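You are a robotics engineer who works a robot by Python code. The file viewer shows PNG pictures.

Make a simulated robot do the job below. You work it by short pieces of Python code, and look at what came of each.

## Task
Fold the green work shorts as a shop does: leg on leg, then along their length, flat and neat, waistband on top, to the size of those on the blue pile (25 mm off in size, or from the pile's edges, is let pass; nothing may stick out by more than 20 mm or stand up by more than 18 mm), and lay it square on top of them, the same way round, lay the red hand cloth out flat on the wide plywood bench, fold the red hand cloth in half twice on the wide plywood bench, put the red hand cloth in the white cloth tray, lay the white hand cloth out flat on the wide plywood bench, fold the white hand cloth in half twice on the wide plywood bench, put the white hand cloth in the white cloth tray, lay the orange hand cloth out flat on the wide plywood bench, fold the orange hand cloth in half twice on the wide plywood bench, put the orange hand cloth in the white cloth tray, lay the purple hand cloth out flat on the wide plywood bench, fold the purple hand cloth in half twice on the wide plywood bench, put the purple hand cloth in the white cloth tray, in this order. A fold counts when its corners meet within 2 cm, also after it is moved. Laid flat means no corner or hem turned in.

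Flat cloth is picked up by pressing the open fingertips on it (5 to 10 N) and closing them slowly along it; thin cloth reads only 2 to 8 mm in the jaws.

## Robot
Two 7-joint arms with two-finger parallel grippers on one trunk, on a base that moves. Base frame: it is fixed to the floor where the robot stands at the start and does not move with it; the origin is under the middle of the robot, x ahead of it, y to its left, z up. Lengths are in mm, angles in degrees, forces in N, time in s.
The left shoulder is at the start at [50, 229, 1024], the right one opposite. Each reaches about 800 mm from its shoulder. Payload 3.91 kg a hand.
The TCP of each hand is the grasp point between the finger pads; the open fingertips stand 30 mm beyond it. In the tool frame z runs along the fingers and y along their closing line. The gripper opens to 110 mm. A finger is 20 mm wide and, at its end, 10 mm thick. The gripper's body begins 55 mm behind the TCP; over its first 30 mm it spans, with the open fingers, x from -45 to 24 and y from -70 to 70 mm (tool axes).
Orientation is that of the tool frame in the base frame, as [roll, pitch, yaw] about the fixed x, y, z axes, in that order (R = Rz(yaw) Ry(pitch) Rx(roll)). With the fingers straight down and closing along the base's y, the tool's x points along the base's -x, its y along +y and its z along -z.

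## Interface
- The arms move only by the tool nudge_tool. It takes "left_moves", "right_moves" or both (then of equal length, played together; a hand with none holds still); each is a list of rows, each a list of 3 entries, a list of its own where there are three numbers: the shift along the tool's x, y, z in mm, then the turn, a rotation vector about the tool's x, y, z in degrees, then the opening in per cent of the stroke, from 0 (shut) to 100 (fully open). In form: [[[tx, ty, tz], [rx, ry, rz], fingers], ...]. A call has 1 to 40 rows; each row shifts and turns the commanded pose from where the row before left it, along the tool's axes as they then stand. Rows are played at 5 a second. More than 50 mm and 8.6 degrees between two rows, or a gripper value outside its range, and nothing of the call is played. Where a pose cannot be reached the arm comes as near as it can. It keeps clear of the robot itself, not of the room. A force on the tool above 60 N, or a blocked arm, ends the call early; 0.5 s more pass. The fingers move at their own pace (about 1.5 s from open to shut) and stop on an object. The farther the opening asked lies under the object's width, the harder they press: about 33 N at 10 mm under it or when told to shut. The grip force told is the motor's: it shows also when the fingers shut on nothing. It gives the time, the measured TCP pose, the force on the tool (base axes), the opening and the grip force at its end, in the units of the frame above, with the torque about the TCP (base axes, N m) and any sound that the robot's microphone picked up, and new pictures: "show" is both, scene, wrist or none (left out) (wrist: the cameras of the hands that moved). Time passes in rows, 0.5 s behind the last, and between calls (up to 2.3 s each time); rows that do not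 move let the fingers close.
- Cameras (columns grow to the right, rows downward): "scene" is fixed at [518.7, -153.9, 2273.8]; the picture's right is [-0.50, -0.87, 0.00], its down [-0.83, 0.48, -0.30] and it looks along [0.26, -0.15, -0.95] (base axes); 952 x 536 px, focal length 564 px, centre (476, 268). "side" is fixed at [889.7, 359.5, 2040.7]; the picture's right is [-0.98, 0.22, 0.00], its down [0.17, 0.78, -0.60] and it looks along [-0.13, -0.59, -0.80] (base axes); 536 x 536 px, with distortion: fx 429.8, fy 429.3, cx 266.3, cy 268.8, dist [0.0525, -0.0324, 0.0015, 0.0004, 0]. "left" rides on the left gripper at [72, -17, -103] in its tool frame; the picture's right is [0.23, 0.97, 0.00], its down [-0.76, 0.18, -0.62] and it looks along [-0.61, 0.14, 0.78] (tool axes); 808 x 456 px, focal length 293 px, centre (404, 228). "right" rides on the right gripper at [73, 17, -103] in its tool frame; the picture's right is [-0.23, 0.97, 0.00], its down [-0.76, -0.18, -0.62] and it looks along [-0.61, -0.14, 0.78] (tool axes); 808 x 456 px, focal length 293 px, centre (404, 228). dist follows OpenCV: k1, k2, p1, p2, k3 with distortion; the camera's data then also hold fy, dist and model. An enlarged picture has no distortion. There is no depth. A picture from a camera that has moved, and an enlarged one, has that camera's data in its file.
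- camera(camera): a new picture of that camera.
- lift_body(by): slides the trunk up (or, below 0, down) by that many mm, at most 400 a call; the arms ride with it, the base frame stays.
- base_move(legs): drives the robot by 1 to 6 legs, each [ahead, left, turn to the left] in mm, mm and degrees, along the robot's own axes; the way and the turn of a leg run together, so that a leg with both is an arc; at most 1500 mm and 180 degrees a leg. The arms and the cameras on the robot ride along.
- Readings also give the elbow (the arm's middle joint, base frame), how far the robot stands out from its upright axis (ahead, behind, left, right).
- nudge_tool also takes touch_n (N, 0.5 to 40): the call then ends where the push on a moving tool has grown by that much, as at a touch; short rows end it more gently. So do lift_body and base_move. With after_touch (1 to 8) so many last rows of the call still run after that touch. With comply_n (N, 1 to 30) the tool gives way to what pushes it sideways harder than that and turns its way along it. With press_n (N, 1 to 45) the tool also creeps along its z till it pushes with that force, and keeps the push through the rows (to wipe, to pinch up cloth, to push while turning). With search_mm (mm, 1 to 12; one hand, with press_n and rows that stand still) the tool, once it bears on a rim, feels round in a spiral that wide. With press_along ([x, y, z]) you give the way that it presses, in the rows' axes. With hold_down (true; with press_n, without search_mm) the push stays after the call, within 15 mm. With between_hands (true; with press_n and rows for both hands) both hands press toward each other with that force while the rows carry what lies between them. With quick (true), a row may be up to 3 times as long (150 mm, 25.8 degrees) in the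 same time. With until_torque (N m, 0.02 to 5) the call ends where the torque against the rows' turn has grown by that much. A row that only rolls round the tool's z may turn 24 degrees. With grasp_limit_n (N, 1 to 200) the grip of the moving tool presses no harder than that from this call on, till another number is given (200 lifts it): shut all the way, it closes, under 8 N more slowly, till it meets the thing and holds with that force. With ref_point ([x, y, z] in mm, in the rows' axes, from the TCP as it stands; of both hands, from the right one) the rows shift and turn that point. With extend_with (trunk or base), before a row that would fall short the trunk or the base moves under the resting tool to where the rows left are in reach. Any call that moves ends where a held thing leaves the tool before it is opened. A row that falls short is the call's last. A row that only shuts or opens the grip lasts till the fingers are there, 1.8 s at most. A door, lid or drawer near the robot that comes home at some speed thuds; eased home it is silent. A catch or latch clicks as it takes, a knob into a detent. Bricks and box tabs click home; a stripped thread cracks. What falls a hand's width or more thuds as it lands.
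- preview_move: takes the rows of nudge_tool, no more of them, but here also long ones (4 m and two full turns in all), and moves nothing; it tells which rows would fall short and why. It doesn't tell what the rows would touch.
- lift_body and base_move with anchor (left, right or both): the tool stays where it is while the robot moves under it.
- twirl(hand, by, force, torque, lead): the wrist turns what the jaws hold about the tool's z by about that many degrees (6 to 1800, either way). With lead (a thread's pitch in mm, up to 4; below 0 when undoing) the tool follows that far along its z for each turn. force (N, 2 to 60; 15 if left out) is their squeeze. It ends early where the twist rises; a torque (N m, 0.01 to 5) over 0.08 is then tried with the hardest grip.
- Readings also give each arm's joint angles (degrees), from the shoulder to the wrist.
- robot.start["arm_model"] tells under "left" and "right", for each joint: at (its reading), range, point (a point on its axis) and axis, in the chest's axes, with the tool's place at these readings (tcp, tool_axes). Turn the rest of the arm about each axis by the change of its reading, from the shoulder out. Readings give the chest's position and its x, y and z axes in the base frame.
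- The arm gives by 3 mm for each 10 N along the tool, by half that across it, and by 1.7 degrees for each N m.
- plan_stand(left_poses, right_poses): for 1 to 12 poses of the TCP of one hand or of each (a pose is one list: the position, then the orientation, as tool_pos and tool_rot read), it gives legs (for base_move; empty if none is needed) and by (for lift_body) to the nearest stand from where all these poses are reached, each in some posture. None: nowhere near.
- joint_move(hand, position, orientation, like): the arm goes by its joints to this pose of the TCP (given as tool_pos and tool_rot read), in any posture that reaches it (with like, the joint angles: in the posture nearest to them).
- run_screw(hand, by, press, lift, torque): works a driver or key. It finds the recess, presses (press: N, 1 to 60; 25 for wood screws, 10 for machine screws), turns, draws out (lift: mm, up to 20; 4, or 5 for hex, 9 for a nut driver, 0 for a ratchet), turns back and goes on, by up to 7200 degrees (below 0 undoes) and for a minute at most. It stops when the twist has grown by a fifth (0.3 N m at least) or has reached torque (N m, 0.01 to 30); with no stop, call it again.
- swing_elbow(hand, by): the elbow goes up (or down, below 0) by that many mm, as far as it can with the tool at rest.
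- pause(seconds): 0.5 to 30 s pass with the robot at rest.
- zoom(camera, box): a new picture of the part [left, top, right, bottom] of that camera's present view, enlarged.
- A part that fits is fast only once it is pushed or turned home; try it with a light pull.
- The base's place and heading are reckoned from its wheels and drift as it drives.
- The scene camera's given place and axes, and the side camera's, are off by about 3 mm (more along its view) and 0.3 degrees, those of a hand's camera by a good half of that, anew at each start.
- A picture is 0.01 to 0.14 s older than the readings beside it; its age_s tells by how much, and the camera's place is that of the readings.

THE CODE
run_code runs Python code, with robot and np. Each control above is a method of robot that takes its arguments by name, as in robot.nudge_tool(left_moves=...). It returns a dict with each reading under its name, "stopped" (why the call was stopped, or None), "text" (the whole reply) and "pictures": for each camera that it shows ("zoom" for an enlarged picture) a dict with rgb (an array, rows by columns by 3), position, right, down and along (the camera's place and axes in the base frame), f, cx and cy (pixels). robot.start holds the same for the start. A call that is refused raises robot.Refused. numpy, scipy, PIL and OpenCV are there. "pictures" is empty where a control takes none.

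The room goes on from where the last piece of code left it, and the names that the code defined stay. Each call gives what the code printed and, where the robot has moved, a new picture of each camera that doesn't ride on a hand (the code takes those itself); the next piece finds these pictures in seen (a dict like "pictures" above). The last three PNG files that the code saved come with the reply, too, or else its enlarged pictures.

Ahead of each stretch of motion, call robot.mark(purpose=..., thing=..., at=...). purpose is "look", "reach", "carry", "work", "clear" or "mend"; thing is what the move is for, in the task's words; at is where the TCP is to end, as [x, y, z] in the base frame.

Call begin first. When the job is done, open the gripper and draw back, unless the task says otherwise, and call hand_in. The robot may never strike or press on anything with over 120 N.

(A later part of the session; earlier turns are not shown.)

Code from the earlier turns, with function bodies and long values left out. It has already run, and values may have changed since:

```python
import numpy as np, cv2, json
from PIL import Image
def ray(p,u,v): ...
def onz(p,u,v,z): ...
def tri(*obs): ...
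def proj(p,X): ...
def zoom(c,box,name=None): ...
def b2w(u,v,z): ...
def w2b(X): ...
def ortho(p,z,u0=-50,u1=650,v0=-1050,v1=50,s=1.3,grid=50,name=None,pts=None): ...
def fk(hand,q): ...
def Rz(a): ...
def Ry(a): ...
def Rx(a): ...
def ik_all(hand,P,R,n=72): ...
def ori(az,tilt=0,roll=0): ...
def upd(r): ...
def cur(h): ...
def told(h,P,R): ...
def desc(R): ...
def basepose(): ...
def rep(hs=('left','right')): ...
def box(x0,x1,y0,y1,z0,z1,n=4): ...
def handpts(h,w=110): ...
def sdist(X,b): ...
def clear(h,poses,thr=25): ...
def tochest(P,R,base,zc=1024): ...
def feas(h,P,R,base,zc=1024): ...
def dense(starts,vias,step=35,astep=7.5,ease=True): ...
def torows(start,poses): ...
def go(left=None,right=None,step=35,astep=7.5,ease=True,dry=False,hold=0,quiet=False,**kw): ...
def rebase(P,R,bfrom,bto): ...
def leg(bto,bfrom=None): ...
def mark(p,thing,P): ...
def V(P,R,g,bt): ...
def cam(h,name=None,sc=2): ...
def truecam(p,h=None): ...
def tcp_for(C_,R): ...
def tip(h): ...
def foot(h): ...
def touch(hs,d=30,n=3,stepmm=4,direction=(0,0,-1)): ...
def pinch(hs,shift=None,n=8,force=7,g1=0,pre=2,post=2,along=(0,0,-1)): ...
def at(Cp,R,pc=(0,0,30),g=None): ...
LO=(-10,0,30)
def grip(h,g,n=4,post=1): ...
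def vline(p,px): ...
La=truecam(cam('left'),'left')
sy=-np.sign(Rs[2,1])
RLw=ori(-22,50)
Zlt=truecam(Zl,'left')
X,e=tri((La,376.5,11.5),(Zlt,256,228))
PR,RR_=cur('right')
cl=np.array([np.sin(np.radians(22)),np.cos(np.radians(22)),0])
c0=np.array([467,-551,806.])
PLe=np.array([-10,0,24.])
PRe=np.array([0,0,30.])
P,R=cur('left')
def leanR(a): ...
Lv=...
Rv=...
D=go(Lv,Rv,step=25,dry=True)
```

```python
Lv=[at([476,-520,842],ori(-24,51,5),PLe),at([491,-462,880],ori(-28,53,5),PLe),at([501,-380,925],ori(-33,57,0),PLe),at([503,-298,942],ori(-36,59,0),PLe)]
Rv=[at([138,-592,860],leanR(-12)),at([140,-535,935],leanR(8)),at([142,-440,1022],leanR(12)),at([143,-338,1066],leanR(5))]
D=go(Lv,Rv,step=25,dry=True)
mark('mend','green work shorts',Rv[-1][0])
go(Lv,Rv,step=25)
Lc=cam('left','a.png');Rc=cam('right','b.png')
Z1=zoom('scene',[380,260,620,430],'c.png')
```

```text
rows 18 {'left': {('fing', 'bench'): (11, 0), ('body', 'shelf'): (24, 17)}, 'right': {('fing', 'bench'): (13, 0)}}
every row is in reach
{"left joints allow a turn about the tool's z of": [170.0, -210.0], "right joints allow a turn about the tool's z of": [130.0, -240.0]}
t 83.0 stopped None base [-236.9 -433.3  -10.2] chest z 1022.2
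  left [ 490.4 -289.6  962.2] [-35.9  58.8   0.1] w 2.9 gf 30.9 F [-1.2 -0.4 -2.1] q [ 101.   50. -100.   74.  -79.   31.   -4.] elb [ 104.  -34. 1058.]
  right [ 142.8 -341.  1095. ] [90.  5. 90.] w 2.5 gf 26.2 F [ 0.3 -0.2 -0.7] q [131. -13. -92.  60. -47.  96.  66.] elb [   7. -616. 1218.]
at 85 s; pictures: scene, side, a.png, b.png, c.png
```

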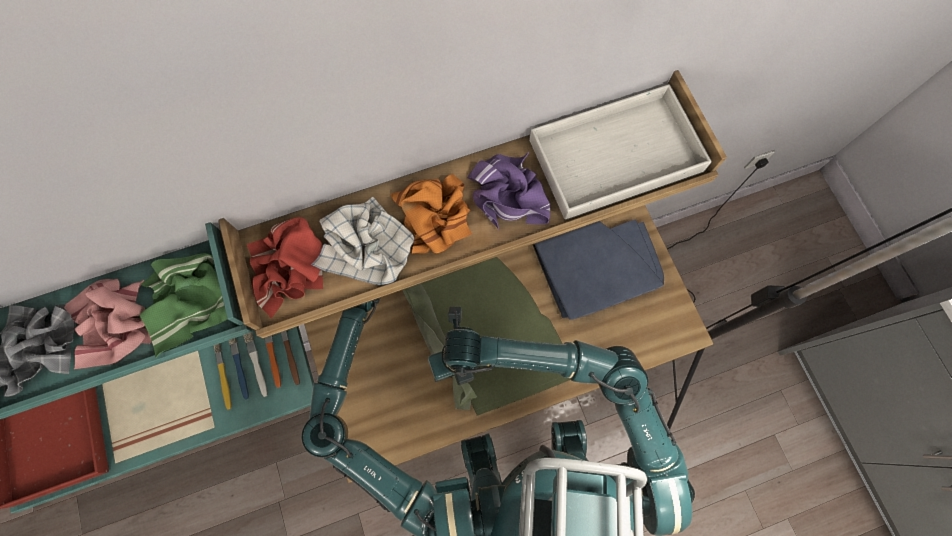

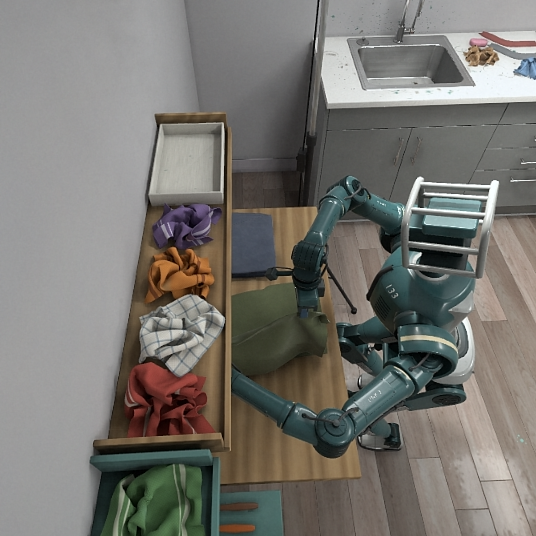

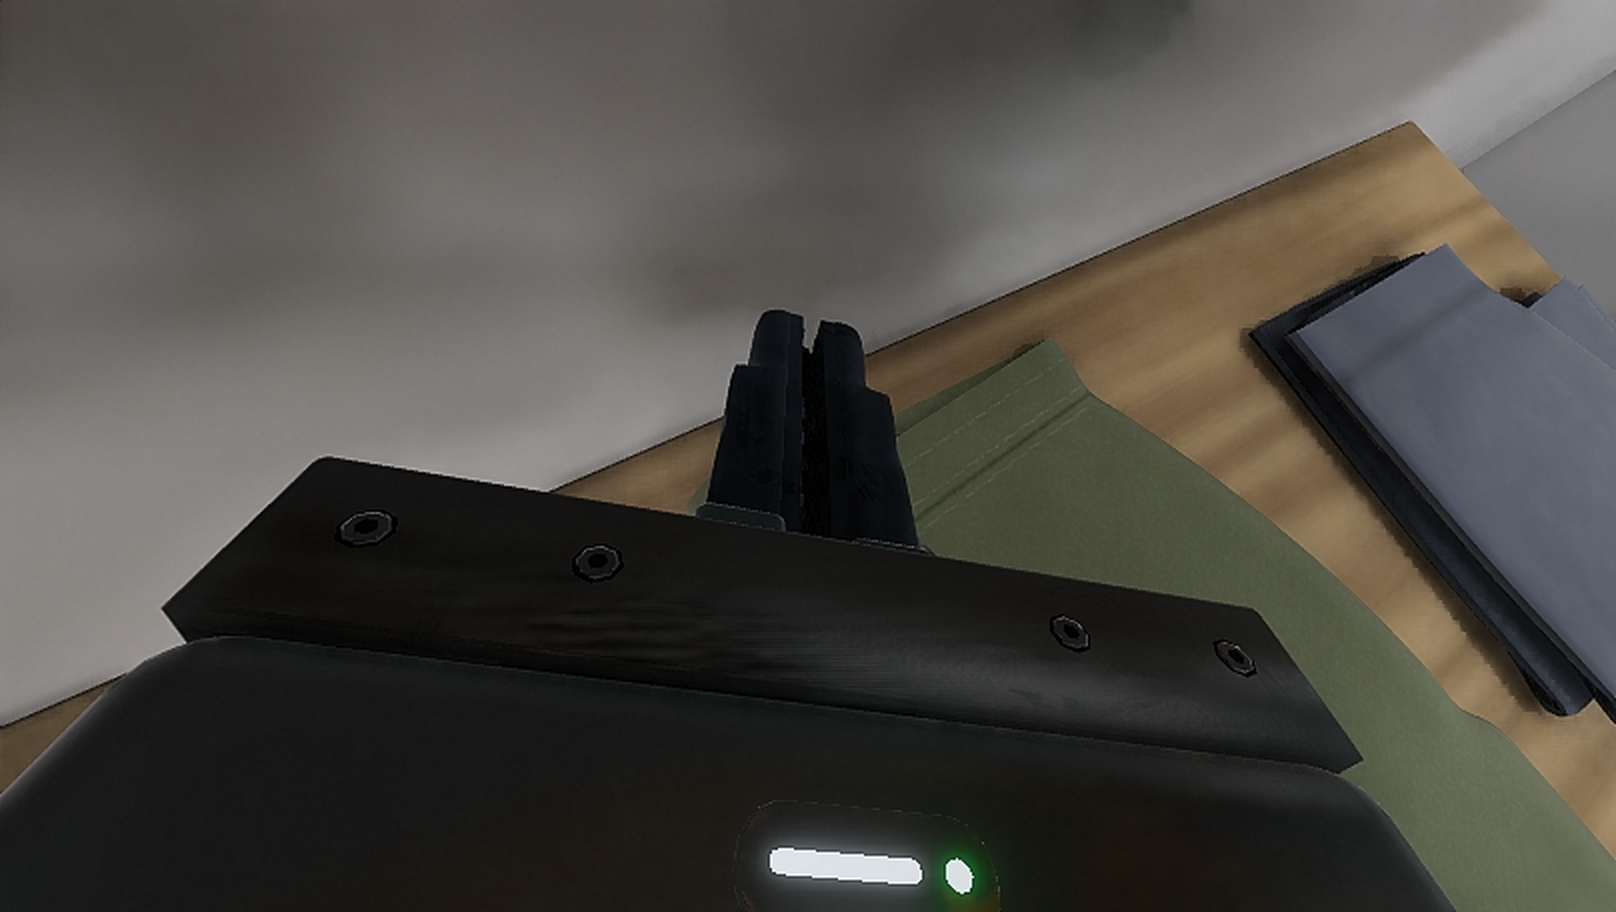

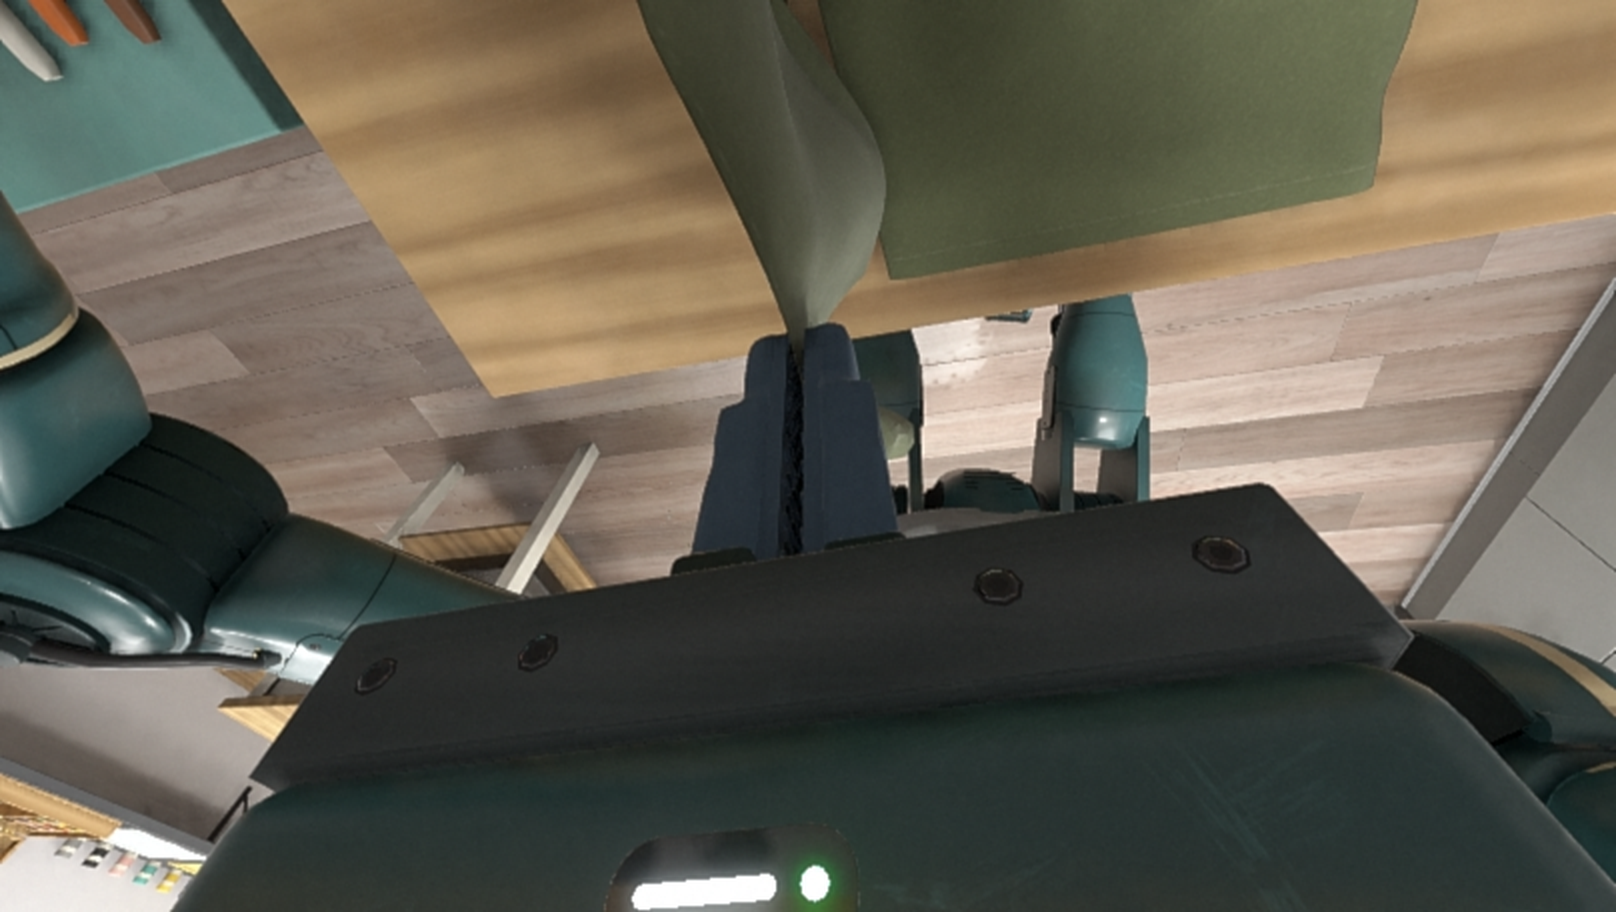

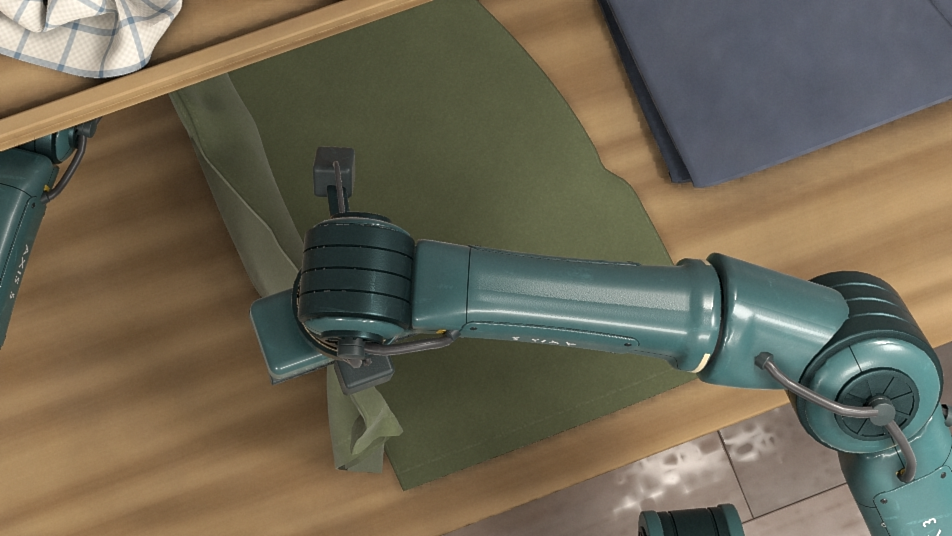

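```python
Zd=zoom('side',[225,275,345,395]);Image.fromarray(Zd['rgb']).resize((1072,1072),Image.LANCZOS).save('a.png')
Zs=zoom('scene',[395,275,515,425],'b.png')
Zs2=zoom('scene',[430,365,510,420],'c.png')
```

```text
at 85 s; pictures: a.png, b.png, c.png
```

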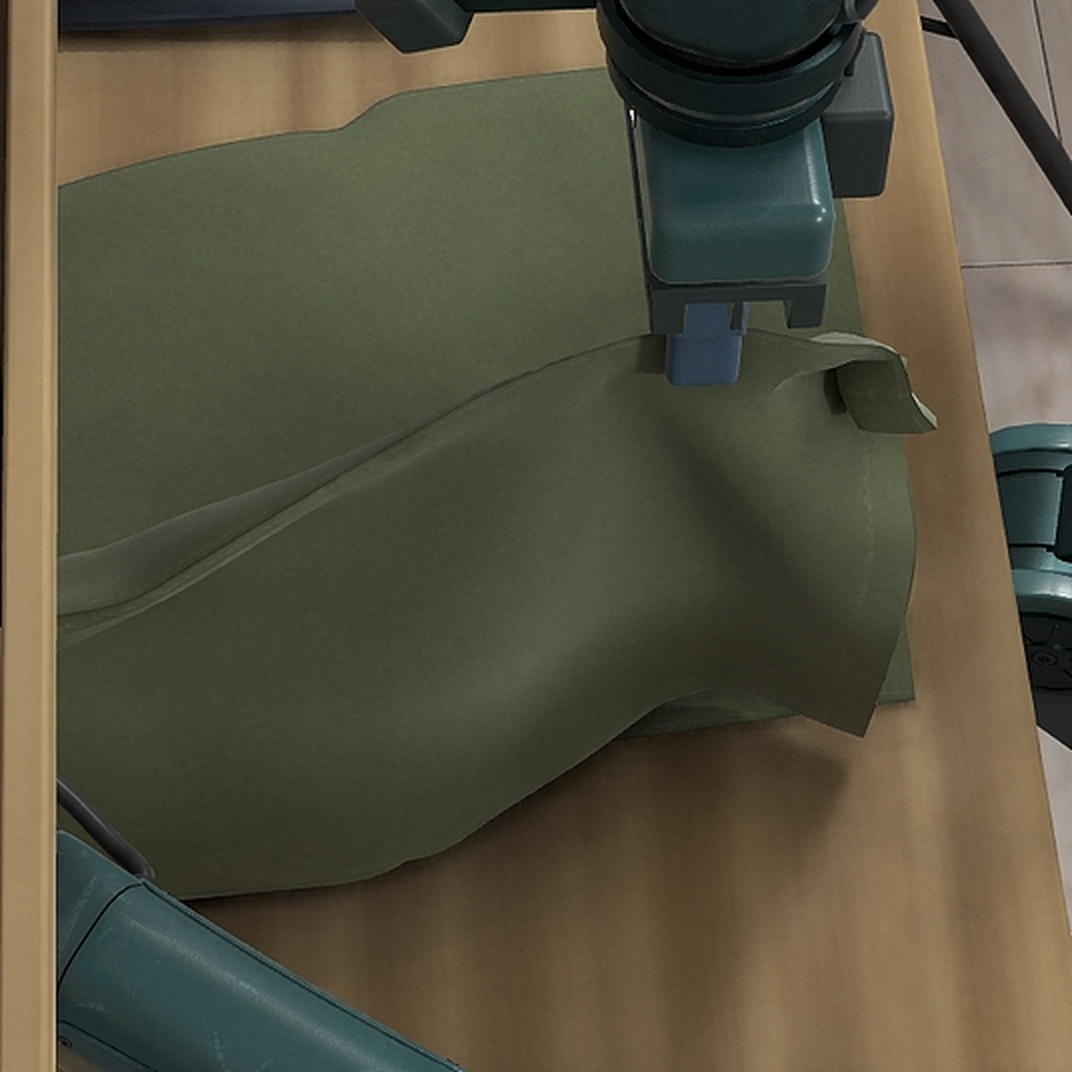

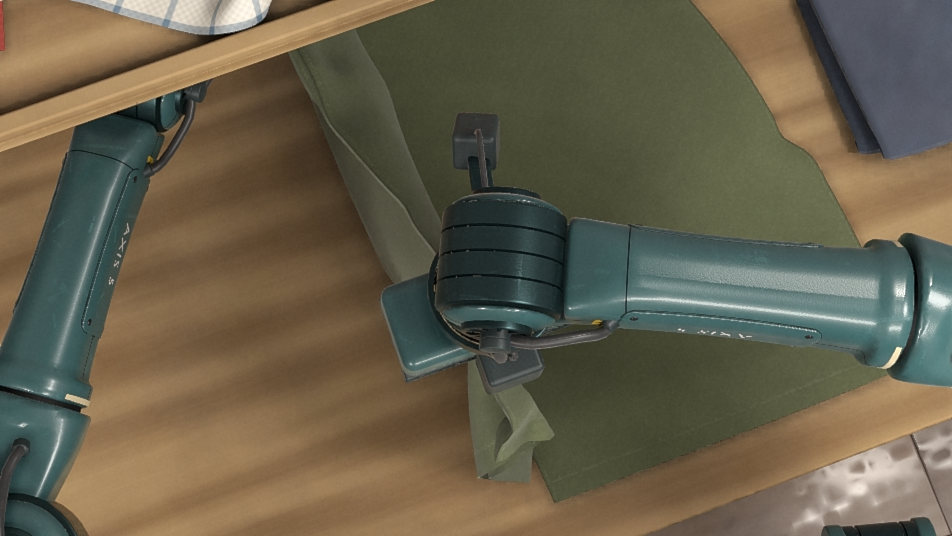

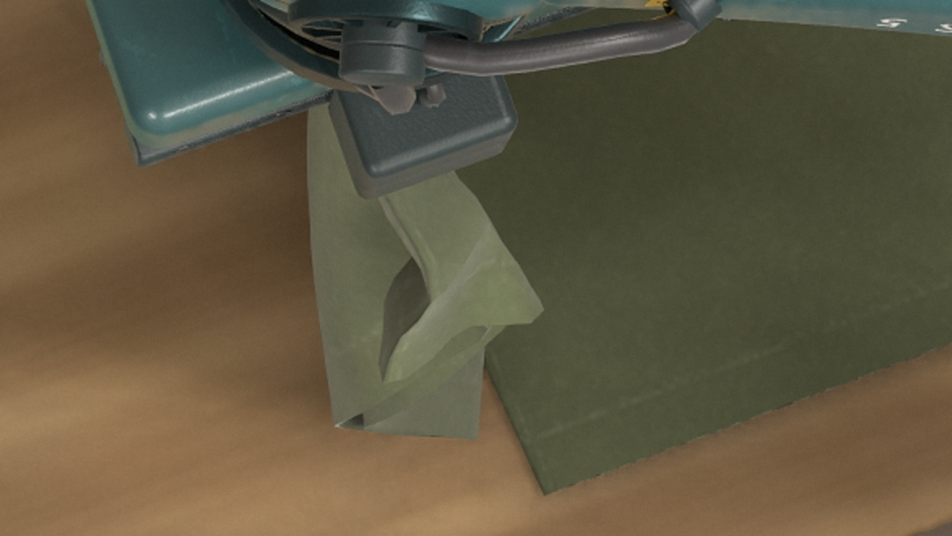

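```python
X,e=tri((Zs2,478,438),(Zd,432,368.5));print('inner hem corner',w2b(X),e)
Lv=[at([503,-312,930],ori(-35,58,3),PLe),at([505,-365,905],ori(-32,55,15),PLe),at([507,-430,862],ori(-28,52,35),PLe),at([505,-470,836],ori(-25,49,52),PLe)]
Rv=[at([141,-366,1030],leanR(10)),at([139,-440,972],leanR(22)),at([139,-535,893],leanR(38)),at([140,-592,846],leanR(48))]
D=go(Lv,Rv,step=22,dry=True)
print([round(np.linalg.norm((a[0]+a[1]@PLe)-(b[0]+b[1]@PRe))) for a,b in zip(D['left'],D['right'])])
mark('work','green work shorts',Rv[-1][0])
go(Lv,Rv,step=22)
Lc=cam('left','a.png');Rc=cam('right','b.png')
Z1=zoom('scene',[400,250,640,425]);ortho(Z1,810,u0=0,u1=450,v0=-720,v1=-280,s=2,grid=20,name='c.png');
```

```text
inner hem corner [  61.3 -340.   805.6] [1.9, 1.9]
rows 18 {'left': {}, 'right': {('body', 'pile'): (23, 17)}}
every row is in reach
[382, 380, 379, 379, 379, 379, 380, 380, 380, 381, 381, 382, 383, 384, 385, 385, 385, 385]
{"left joints allow a turn about the tool's z of": [170.0, -190.0], "right joints allow a turn about the tool's z of": [180.0, -210.0]}
t 88.9 stopped None base [-237.  -433.2  -10.2] chest z 1022.1
  left [ 488.6 -471.1  856.8] [-24.9  49.2  52.1] w 2.9 gf 31.6 F [-1.4 -0.3 -1.9] q [  99.   18. -117.   62. -107.   32.   -3.] elb [ 162. -193. 1061.]
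  right [ 140.1 -613.5  865.5] [90.3 47.9 90.3] w 2.5 gf 26.8 F [ 0.1  0.6 -0.4] q [ 90.  57. -96. 111. -51.  55.  29.] elb [ -91. -945. 1021.]
at 89 s; pictures: scene, side, a.png, b.png, c.png
```

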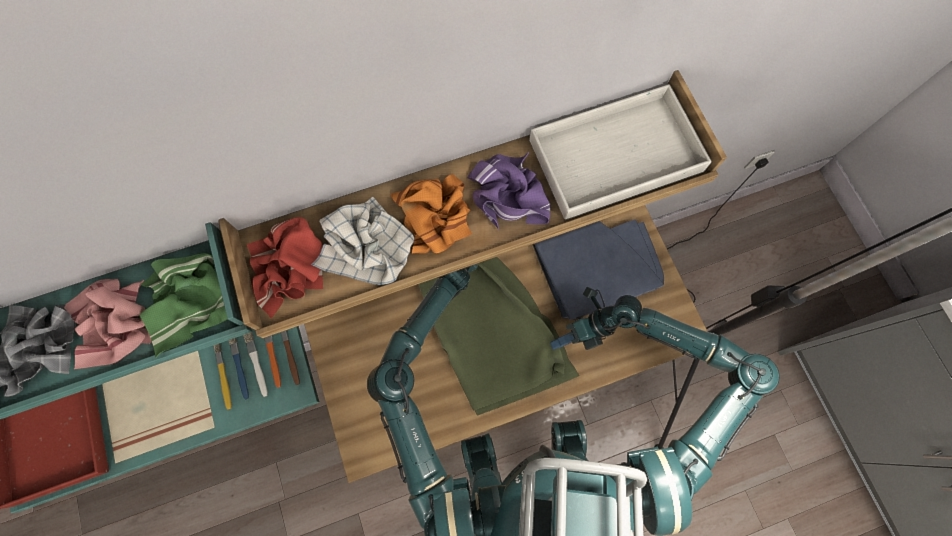

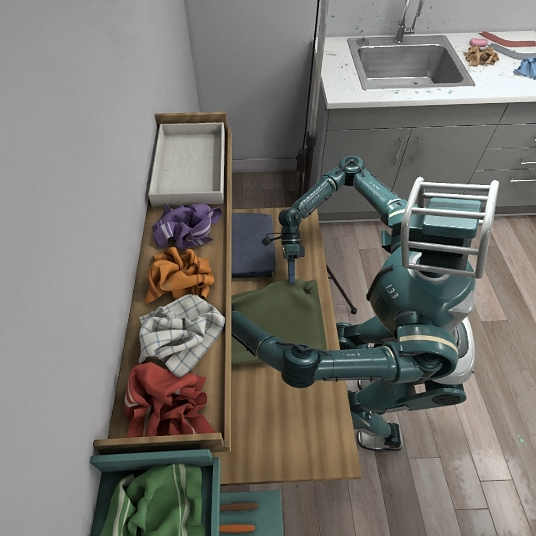

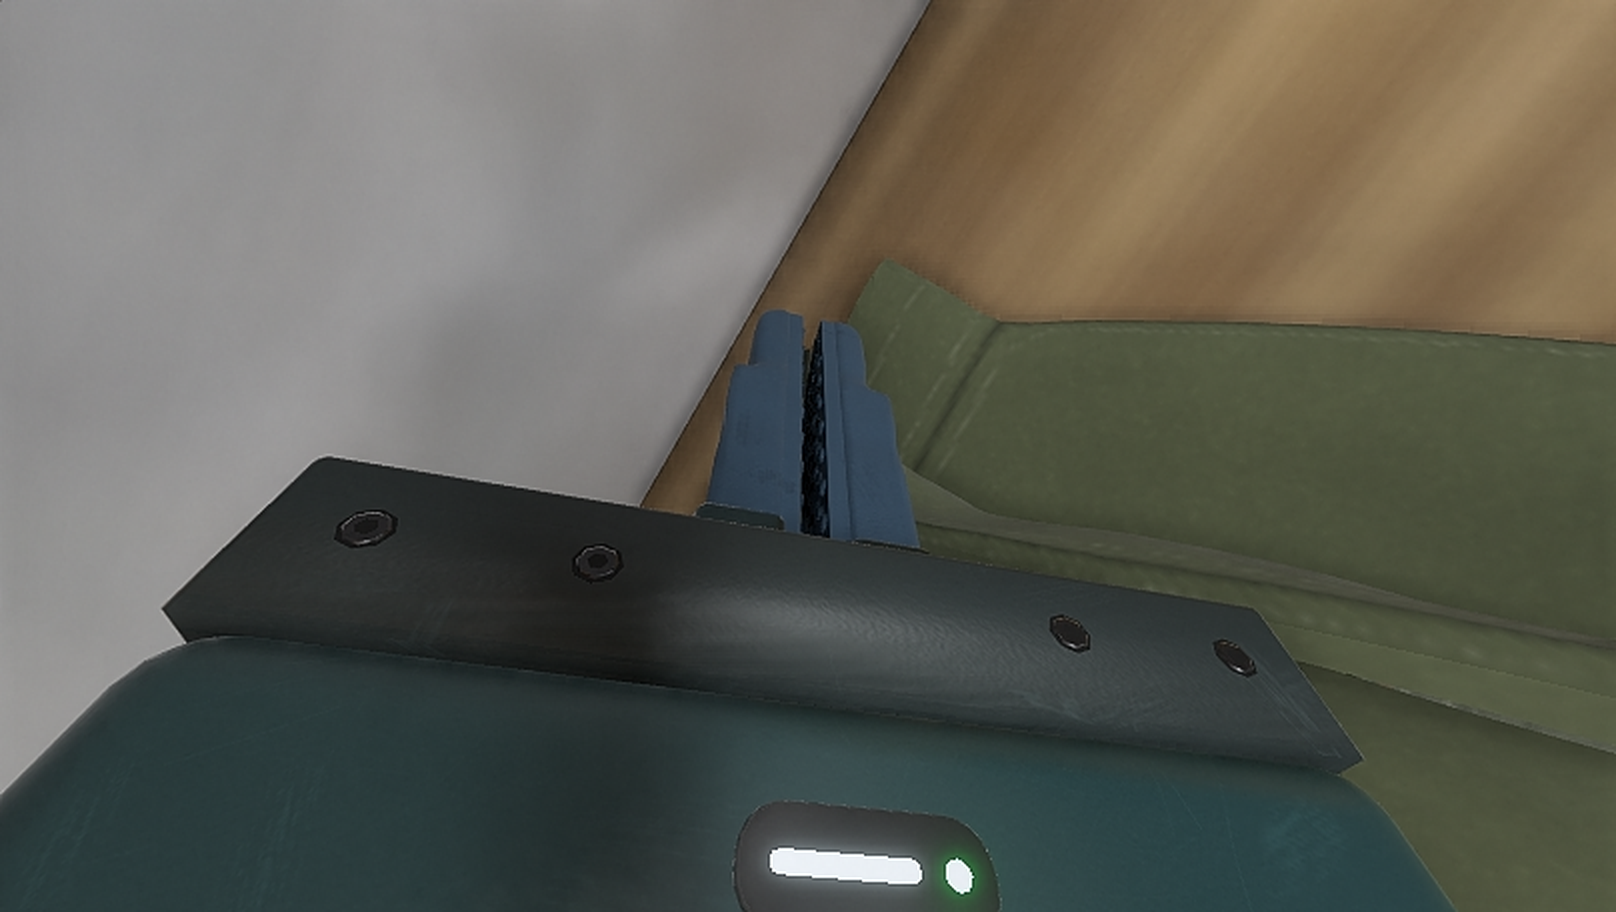

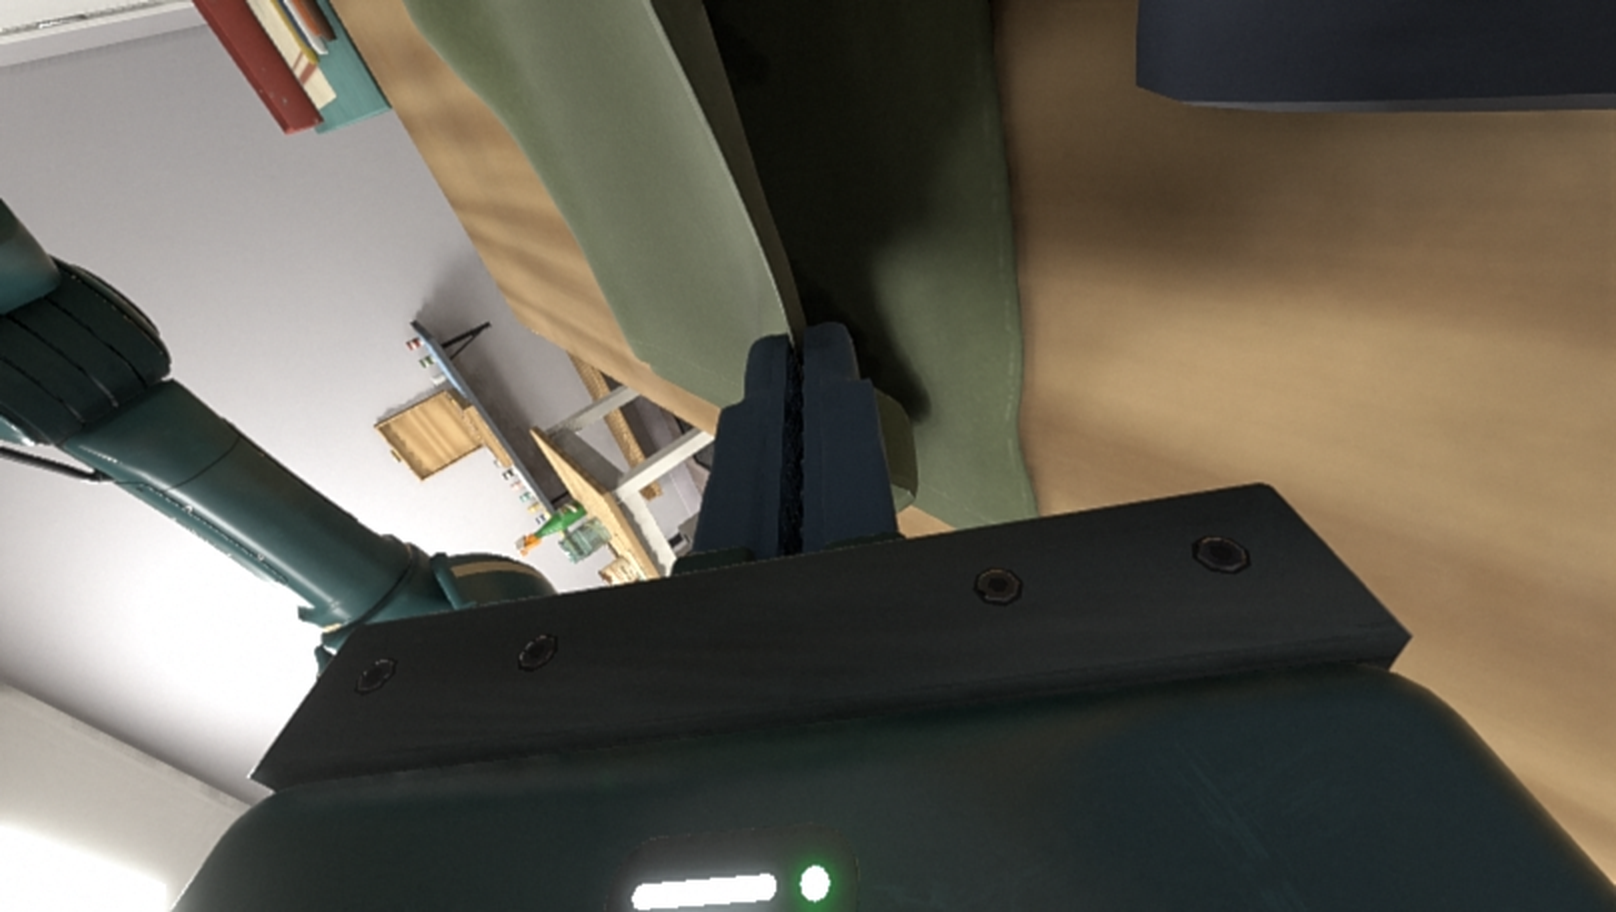

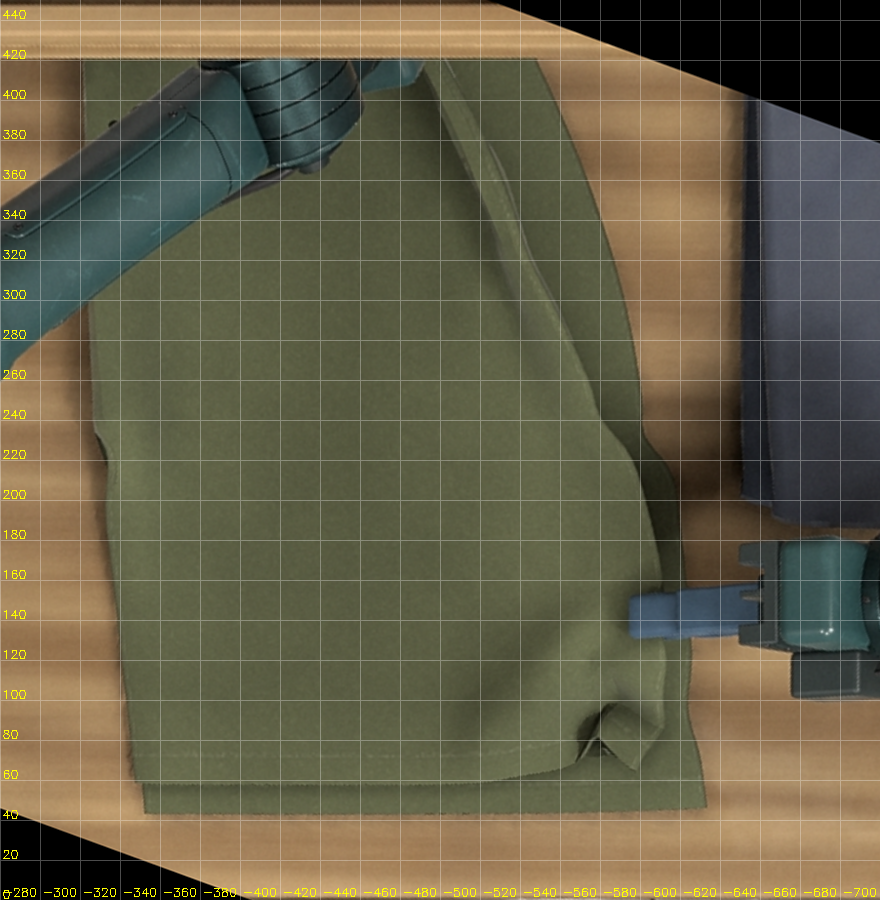

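```python
Lv=[at([501,-488,822],ori(-23,47,58),PLe)]
Rv=[at([135,-615,821],leanR(50))]
go(Lv,Rv,step=10,dry=True)
go(Lv,Rv,step=10)
mark('clear','green work shorts',[360,-450,920])
PL,RL=cur('left');PR,RR_=cur('right')
Lv=[(PL+[0,-3,5],RL,18),(PL+[-6,-16,32],RL,22),(np.array([375,-455,930.]),ori(-28,45,15),22)]
Rv=[(PR+[0,-5,5],RR_,18),(PR+[0,-30,22],RR_,22),(np.array([120,-700,905.]),leanR(35),30)]
go(Lv,Rv,step=[1.5,10,30])
Lc=cam('left','a.png');Rc=cam('right','b.png')
Z1=zoom('scene',[400,250,640,425]);ortho(Z1,810,u0=0,u1=450,v0=-720,v1=-280,s=2,grid=20,name='c.png');
```

```text
rows 5 {'left': {('fing', 'bench'): (12, 4), ('body', 'bench'): (19, 4)}, 'right': {('body', 'pile'): (19, 2), ('fing', 'bench'): (13, 4), ('body', 'bench'): (22, 4)}}
every row is in reach
{"left joints allow a turn about the tool's z of": [160.0, -190.0], "right joints allow a turn about the tool's z of": [180.0, -200.0]}
t 90.5 stopped None base [-237.  -433.2  -10.2] chest z 1022.1
  left [ 484.9 -489.9  841.9] [-23.5  47.1  57.6] w 2.9 gf 30.9 F [-1.4 -0.2 -1.5] q [  98.   14. -118.   58. -105.   34.   -8.] elb [ 163. -216. 1054.]
  right [ 135.2 -637.9  839.9] [89.5 50.1 89.6] w 2.5 gf 25.8 F [ 0.5  0.7 -0.1] q [ 85.  61. -96. 110. -49.  55.  21.] elb [-111. -954. 1006.]
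{"left joints allow a turn about the tool's z of": [220.0, -140.0], "right joints allow a turn about the tool's z of": [160.0, -210.0]}
t 94.4 stopped None base [-236.9 -433.3  -10.2] chest z 1022.4
  left [ 375.  -456.2  930.4] [-27.7  45.1  14.8] w 24.8 gf 0.1 F [-0.9 -0.4 -1.7] q [ 112.   32. -112.   95. -110.   48.   44.] elb [ 133. -116. 1117.]
  right [ 119.5 -700.7  905.4] [89.9 35.1 90. ] w 33.7 gf 0.0 F [-0.2  0.2 -0.1] q [100.  66. -95. 112. -55.  73.  31.] elb [-139. -963. 1046.]
at 94 s; pictures: scene, side, a.png, b.png, c.png
```

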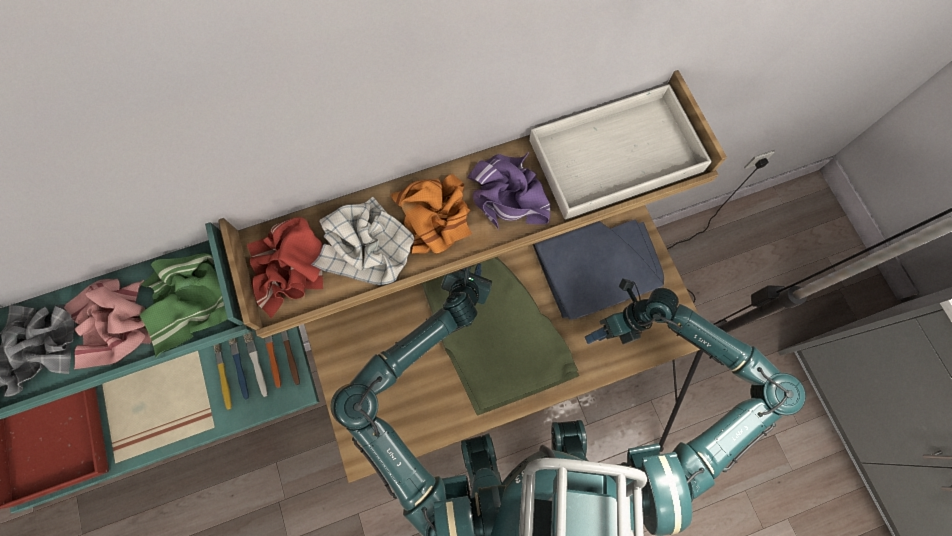

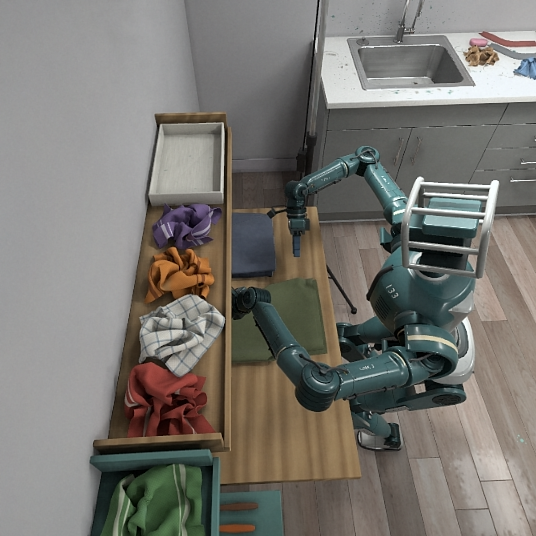

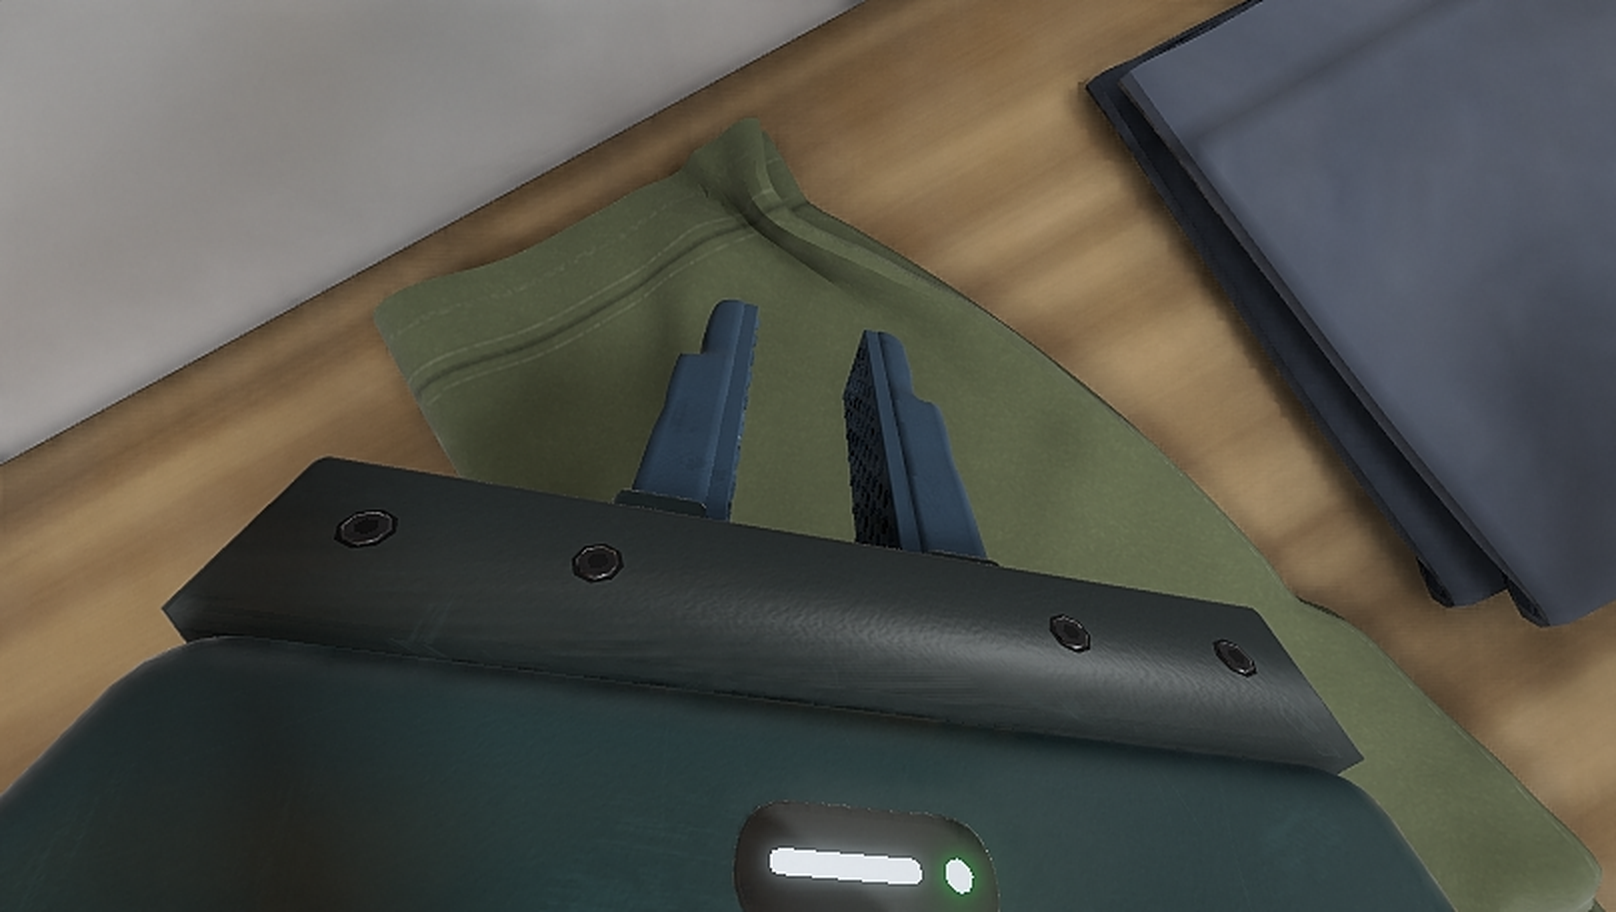

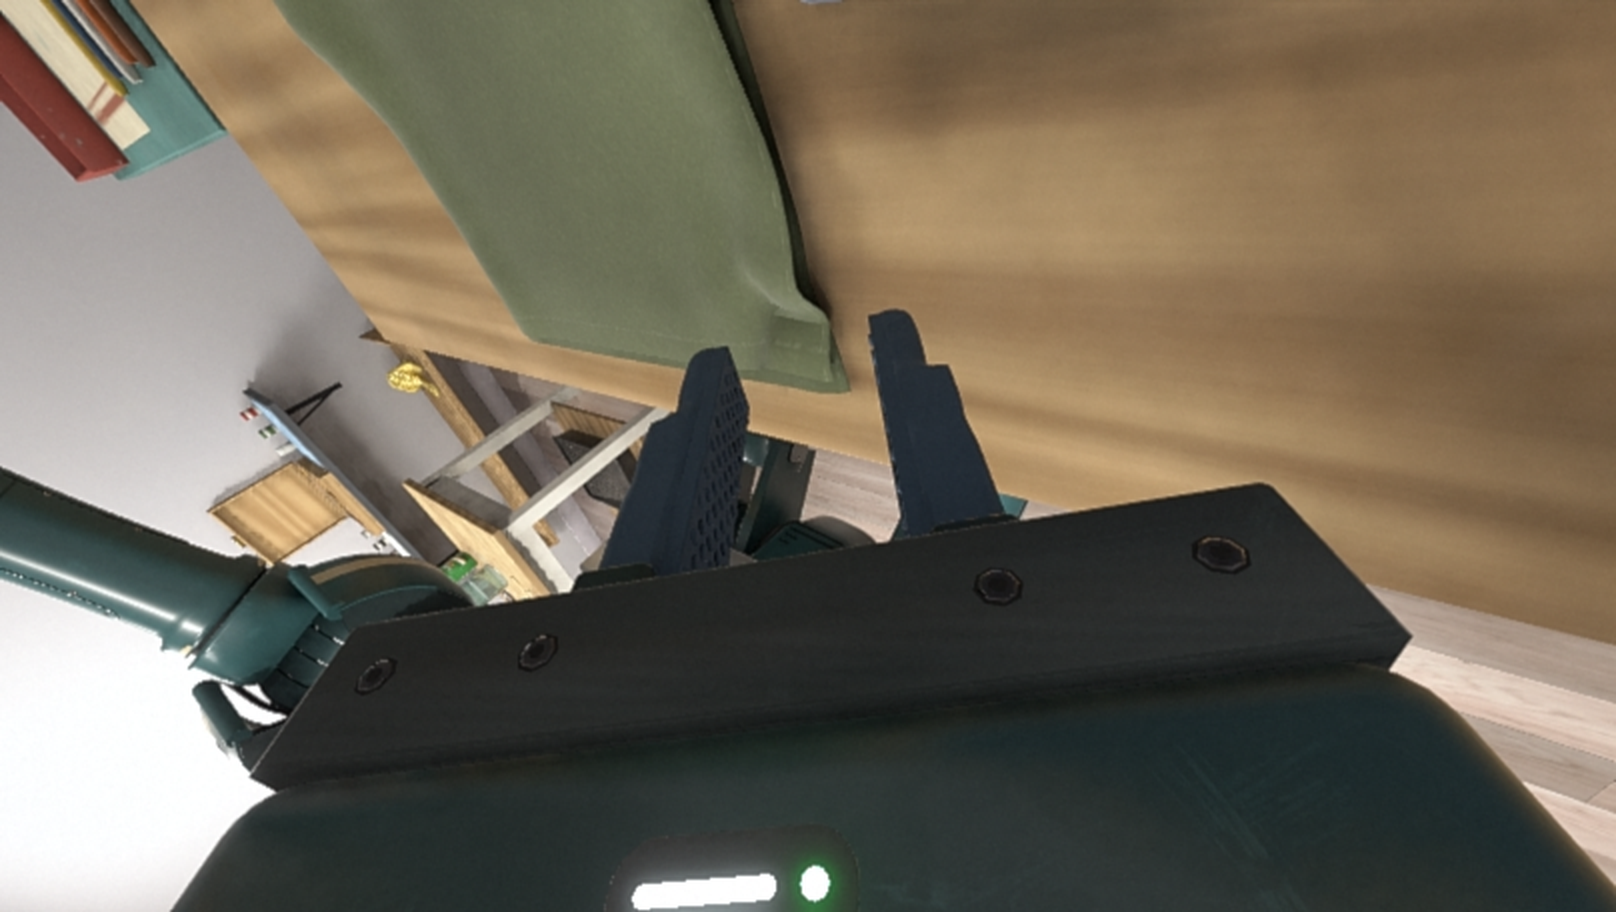

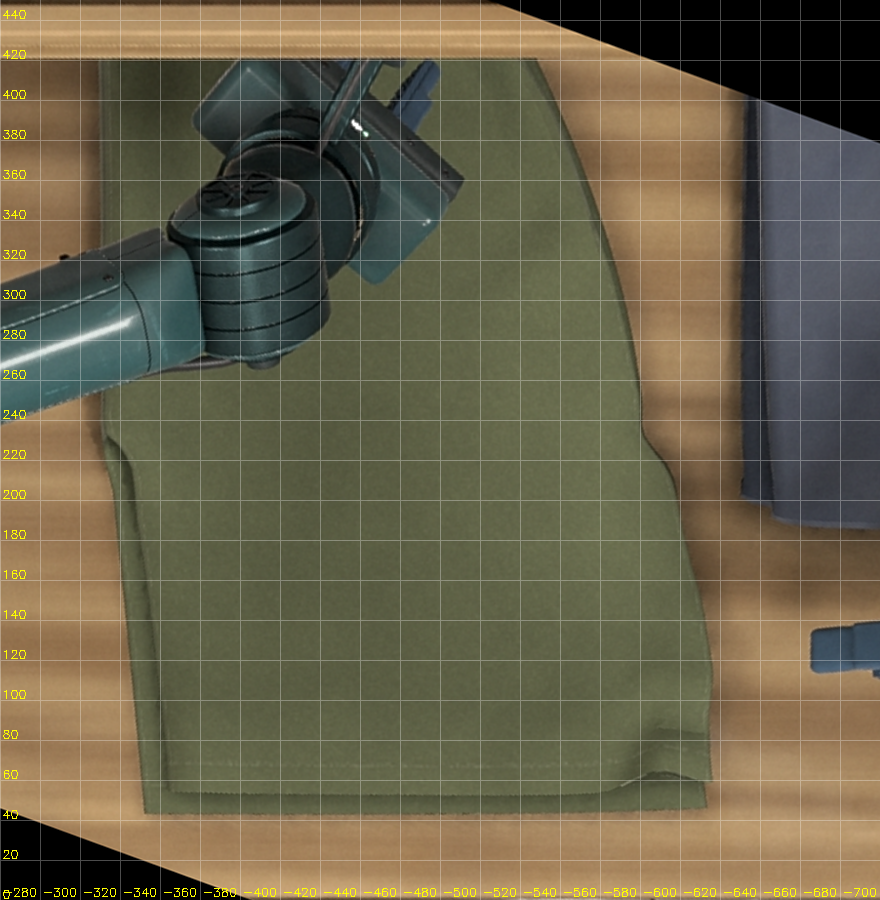

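```python
def pitchL(p,lean=15): return Ry(-p)@ori(-90,lean)
def pitchR(p,lean=15): return Ry(-p)@ori(90,lean)
TP=(0,0,30)
vL,vR,uf=-347,-584,254;dv=-323
Lv=[at([285,-375,880],Ry(-12)@ori(-75,22),TP,48),at([uf,vL,826],pitchL(0),TP,50)]
Rv=[at([215,-620,885],ori(80,22,25),TP,48),at([uf,vR,826],pitchR(0),TP,50)]
go(Lv,Rv,dry=True)
prof=[(uf,0,810,0),(258,0,880,25),(280,0,960,55),(335,0,1040,85),(400,-60,1070,105),(450,dv,1070,105),(398,dv,1012,95),(300,dv,915,72),(213,dv,842,56)]
Lv2=Lv+[at([u,vL+d,z_],pitchL(p),TP,10) for u,d,z_,p in prof]
Rv2=Rv+[at([u,vR+d,z_],pitchR(p),TP,10) for u,d,z_,p in prof]
D=go(Lv2,Rv2,dry=True)
print(clear('left',D['left'][16:],40),clear('right',D['right'][16:],60))
for u,d,z_,p in prof:
    print(feas('left',*at([u,vL+d,z_],pitchL(p))[:2],basepose()),'|',feas('right',*at([u,vR+d,z_],pitchR(p))[:2],basepose()))
```

```text
rows 14 {'left': {('fing', 'bench'): (23, 13)}, 'right': {('fing', 'bench'): (23, 13)}}
every row is in reach
rows 45 {'left': {('fing', 'bench'): (8, 13), ('body', 'shelf'): (21, 34), ('body', 'pile'): (24, 41), ('fing', 'pile'): (-12, 44), ('body', 'bench'): (23, 44)}, 'right': {('fing', 'bench'): (8, 13), ('body', 'shelf'): (21, 34), ('body', 'pile'): (19, 41), ('fing', 'pile'): (-13, 44), ('body', 'bench'): (23, 44)}}
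left hand would fall short: row 13, 14, 15, 16, 17, 18, 19 (row 13: joint 5 at its end (1 is at the shoulder); short by 4.0 mm and 1.0 degrees; another posture of the arm reaches the last pose; with extend_with the robot looks for a place from which the rows are in reach)
right hand would fall short: row 22, 23 (row 22: joint 3, 5 at its end (1 is at the shoulder); short by 55.0 mm and 8.0 degrees; another posture of the arm reaches the last pose; with extend_with the robot looks for a place from which the rows are in reach)
{('body', 'shelf'): (21, 18), ('body', 'tray'): (39, 18), ('body', 'pile'): (24, 25), ('fing', 'pile'): (-12, 28), ('fing', 'bench'): (28, 28), ('body', 'bench'): (23, 28)} {('body', 'shelf'): (21, 18), ('body', 'tray'): (36, 18), ('fing', 'shelf'): (54, 11), ('body', 'sideR'): (31, 18), ('body', 'pile'): (19, 25), ('body', 'pole'): (48, 28), ('fing', 'pile'): (-13, 28), ('body', 'bench'): (23, 28), ('fing', 'bench'): (28, 28)}
d=407 margin 41 sw 100 q [ 102.   50. -106.  104.  -77.   69.  -29.] elbow [ 101.  -34. 1063.] n=22 | d=483 margin 42 sw 100 q [  97.   27. -101.   83.  -72.   73.  -47.] elbow [  29. -838. 1056.] n=22
d=327 margin 41 sw 90 q [  98.   57.  -89.  123. -103.   73.  -15.] elbow [  78.   -4. 1050.] n=26 | d=400 margin 46 sw 100 q [ 105.   37. -100.  106.  -92.   60.  -33.] elbow [ -12. -881. 1089.] n=26
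d=269 margin 33 sw 100 q [ 118.   59. -107.  135. -130.   67.    1.] elbow [  55.    6. 1102.] n=31 | d=340 margin 37 sw 100 q [ 109.   43. -100.  120. -126.   52.  -14.] elbow [ -40. -903. 1098.] n=30
d=282 margin 37 sw 40 q [ 42.  32. -24. 133.   8. -77. 129.] elbow [ 68. -95. 837.] n=17 | d=354 margin 44 sw 40 q [ 51.  22. -35. 117.  17. -62. 123.] elbow [ -13. -812.  852.] n=21
d=367 margin 40 sw 30 q [ 40.  17. -27. 114. -17. -48. 126.] elbow [  71. -171.  808.] n=23 | d=424 margin 47 sw 40 q [ 50.  25. -33. 100.  11. -26. 120.] elbow [ -24. -825.  851.] n=29
d=557 margin 13 sw 70 q [ 80.  -9. -74.  56. 150.  56.  -5.] elbow [ 136. -335.  977.] n=22 | d=558 margin 51 sw 20 q [ 60.  28.  -7.  56. 102. -37.  20.] elbow [ -11. -854.  902.] n=51
d=518 margin 13 sw 120 q [ 104.   -9. -115.   71.   10.  -71. -158.] elbow [ 133. -333. 1089.] n=21 | d=510 margin 64 sw 40 q [ 47.  43. -16.  74.  99. -31.  41.] elbow [ -85. -903.  880.] n=57
d=467 margin 13 sw 120 q [ 106.  -10. -114.   88.   32.  -78. -153.] elbow [ 128. -339. 1100.] n=20 | d=442 margin 75 sw 60 q [ 27.  61. -13.  95.  89. -38.  71.] elbow [-190. -948.  897.] n=60
d=441 margin 13 sw 100 q [  92.   -9. -103.   95.   34.  -88. -156.] elbow [ 139. -338. 1028.] n=20 | d=402 margin 65 sw 70 q [ -0.  69.   5. 105.  89. -46.  78.] elbow [-260. -956.  914.] n=57
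at 94 s; pictures: scene, side
```

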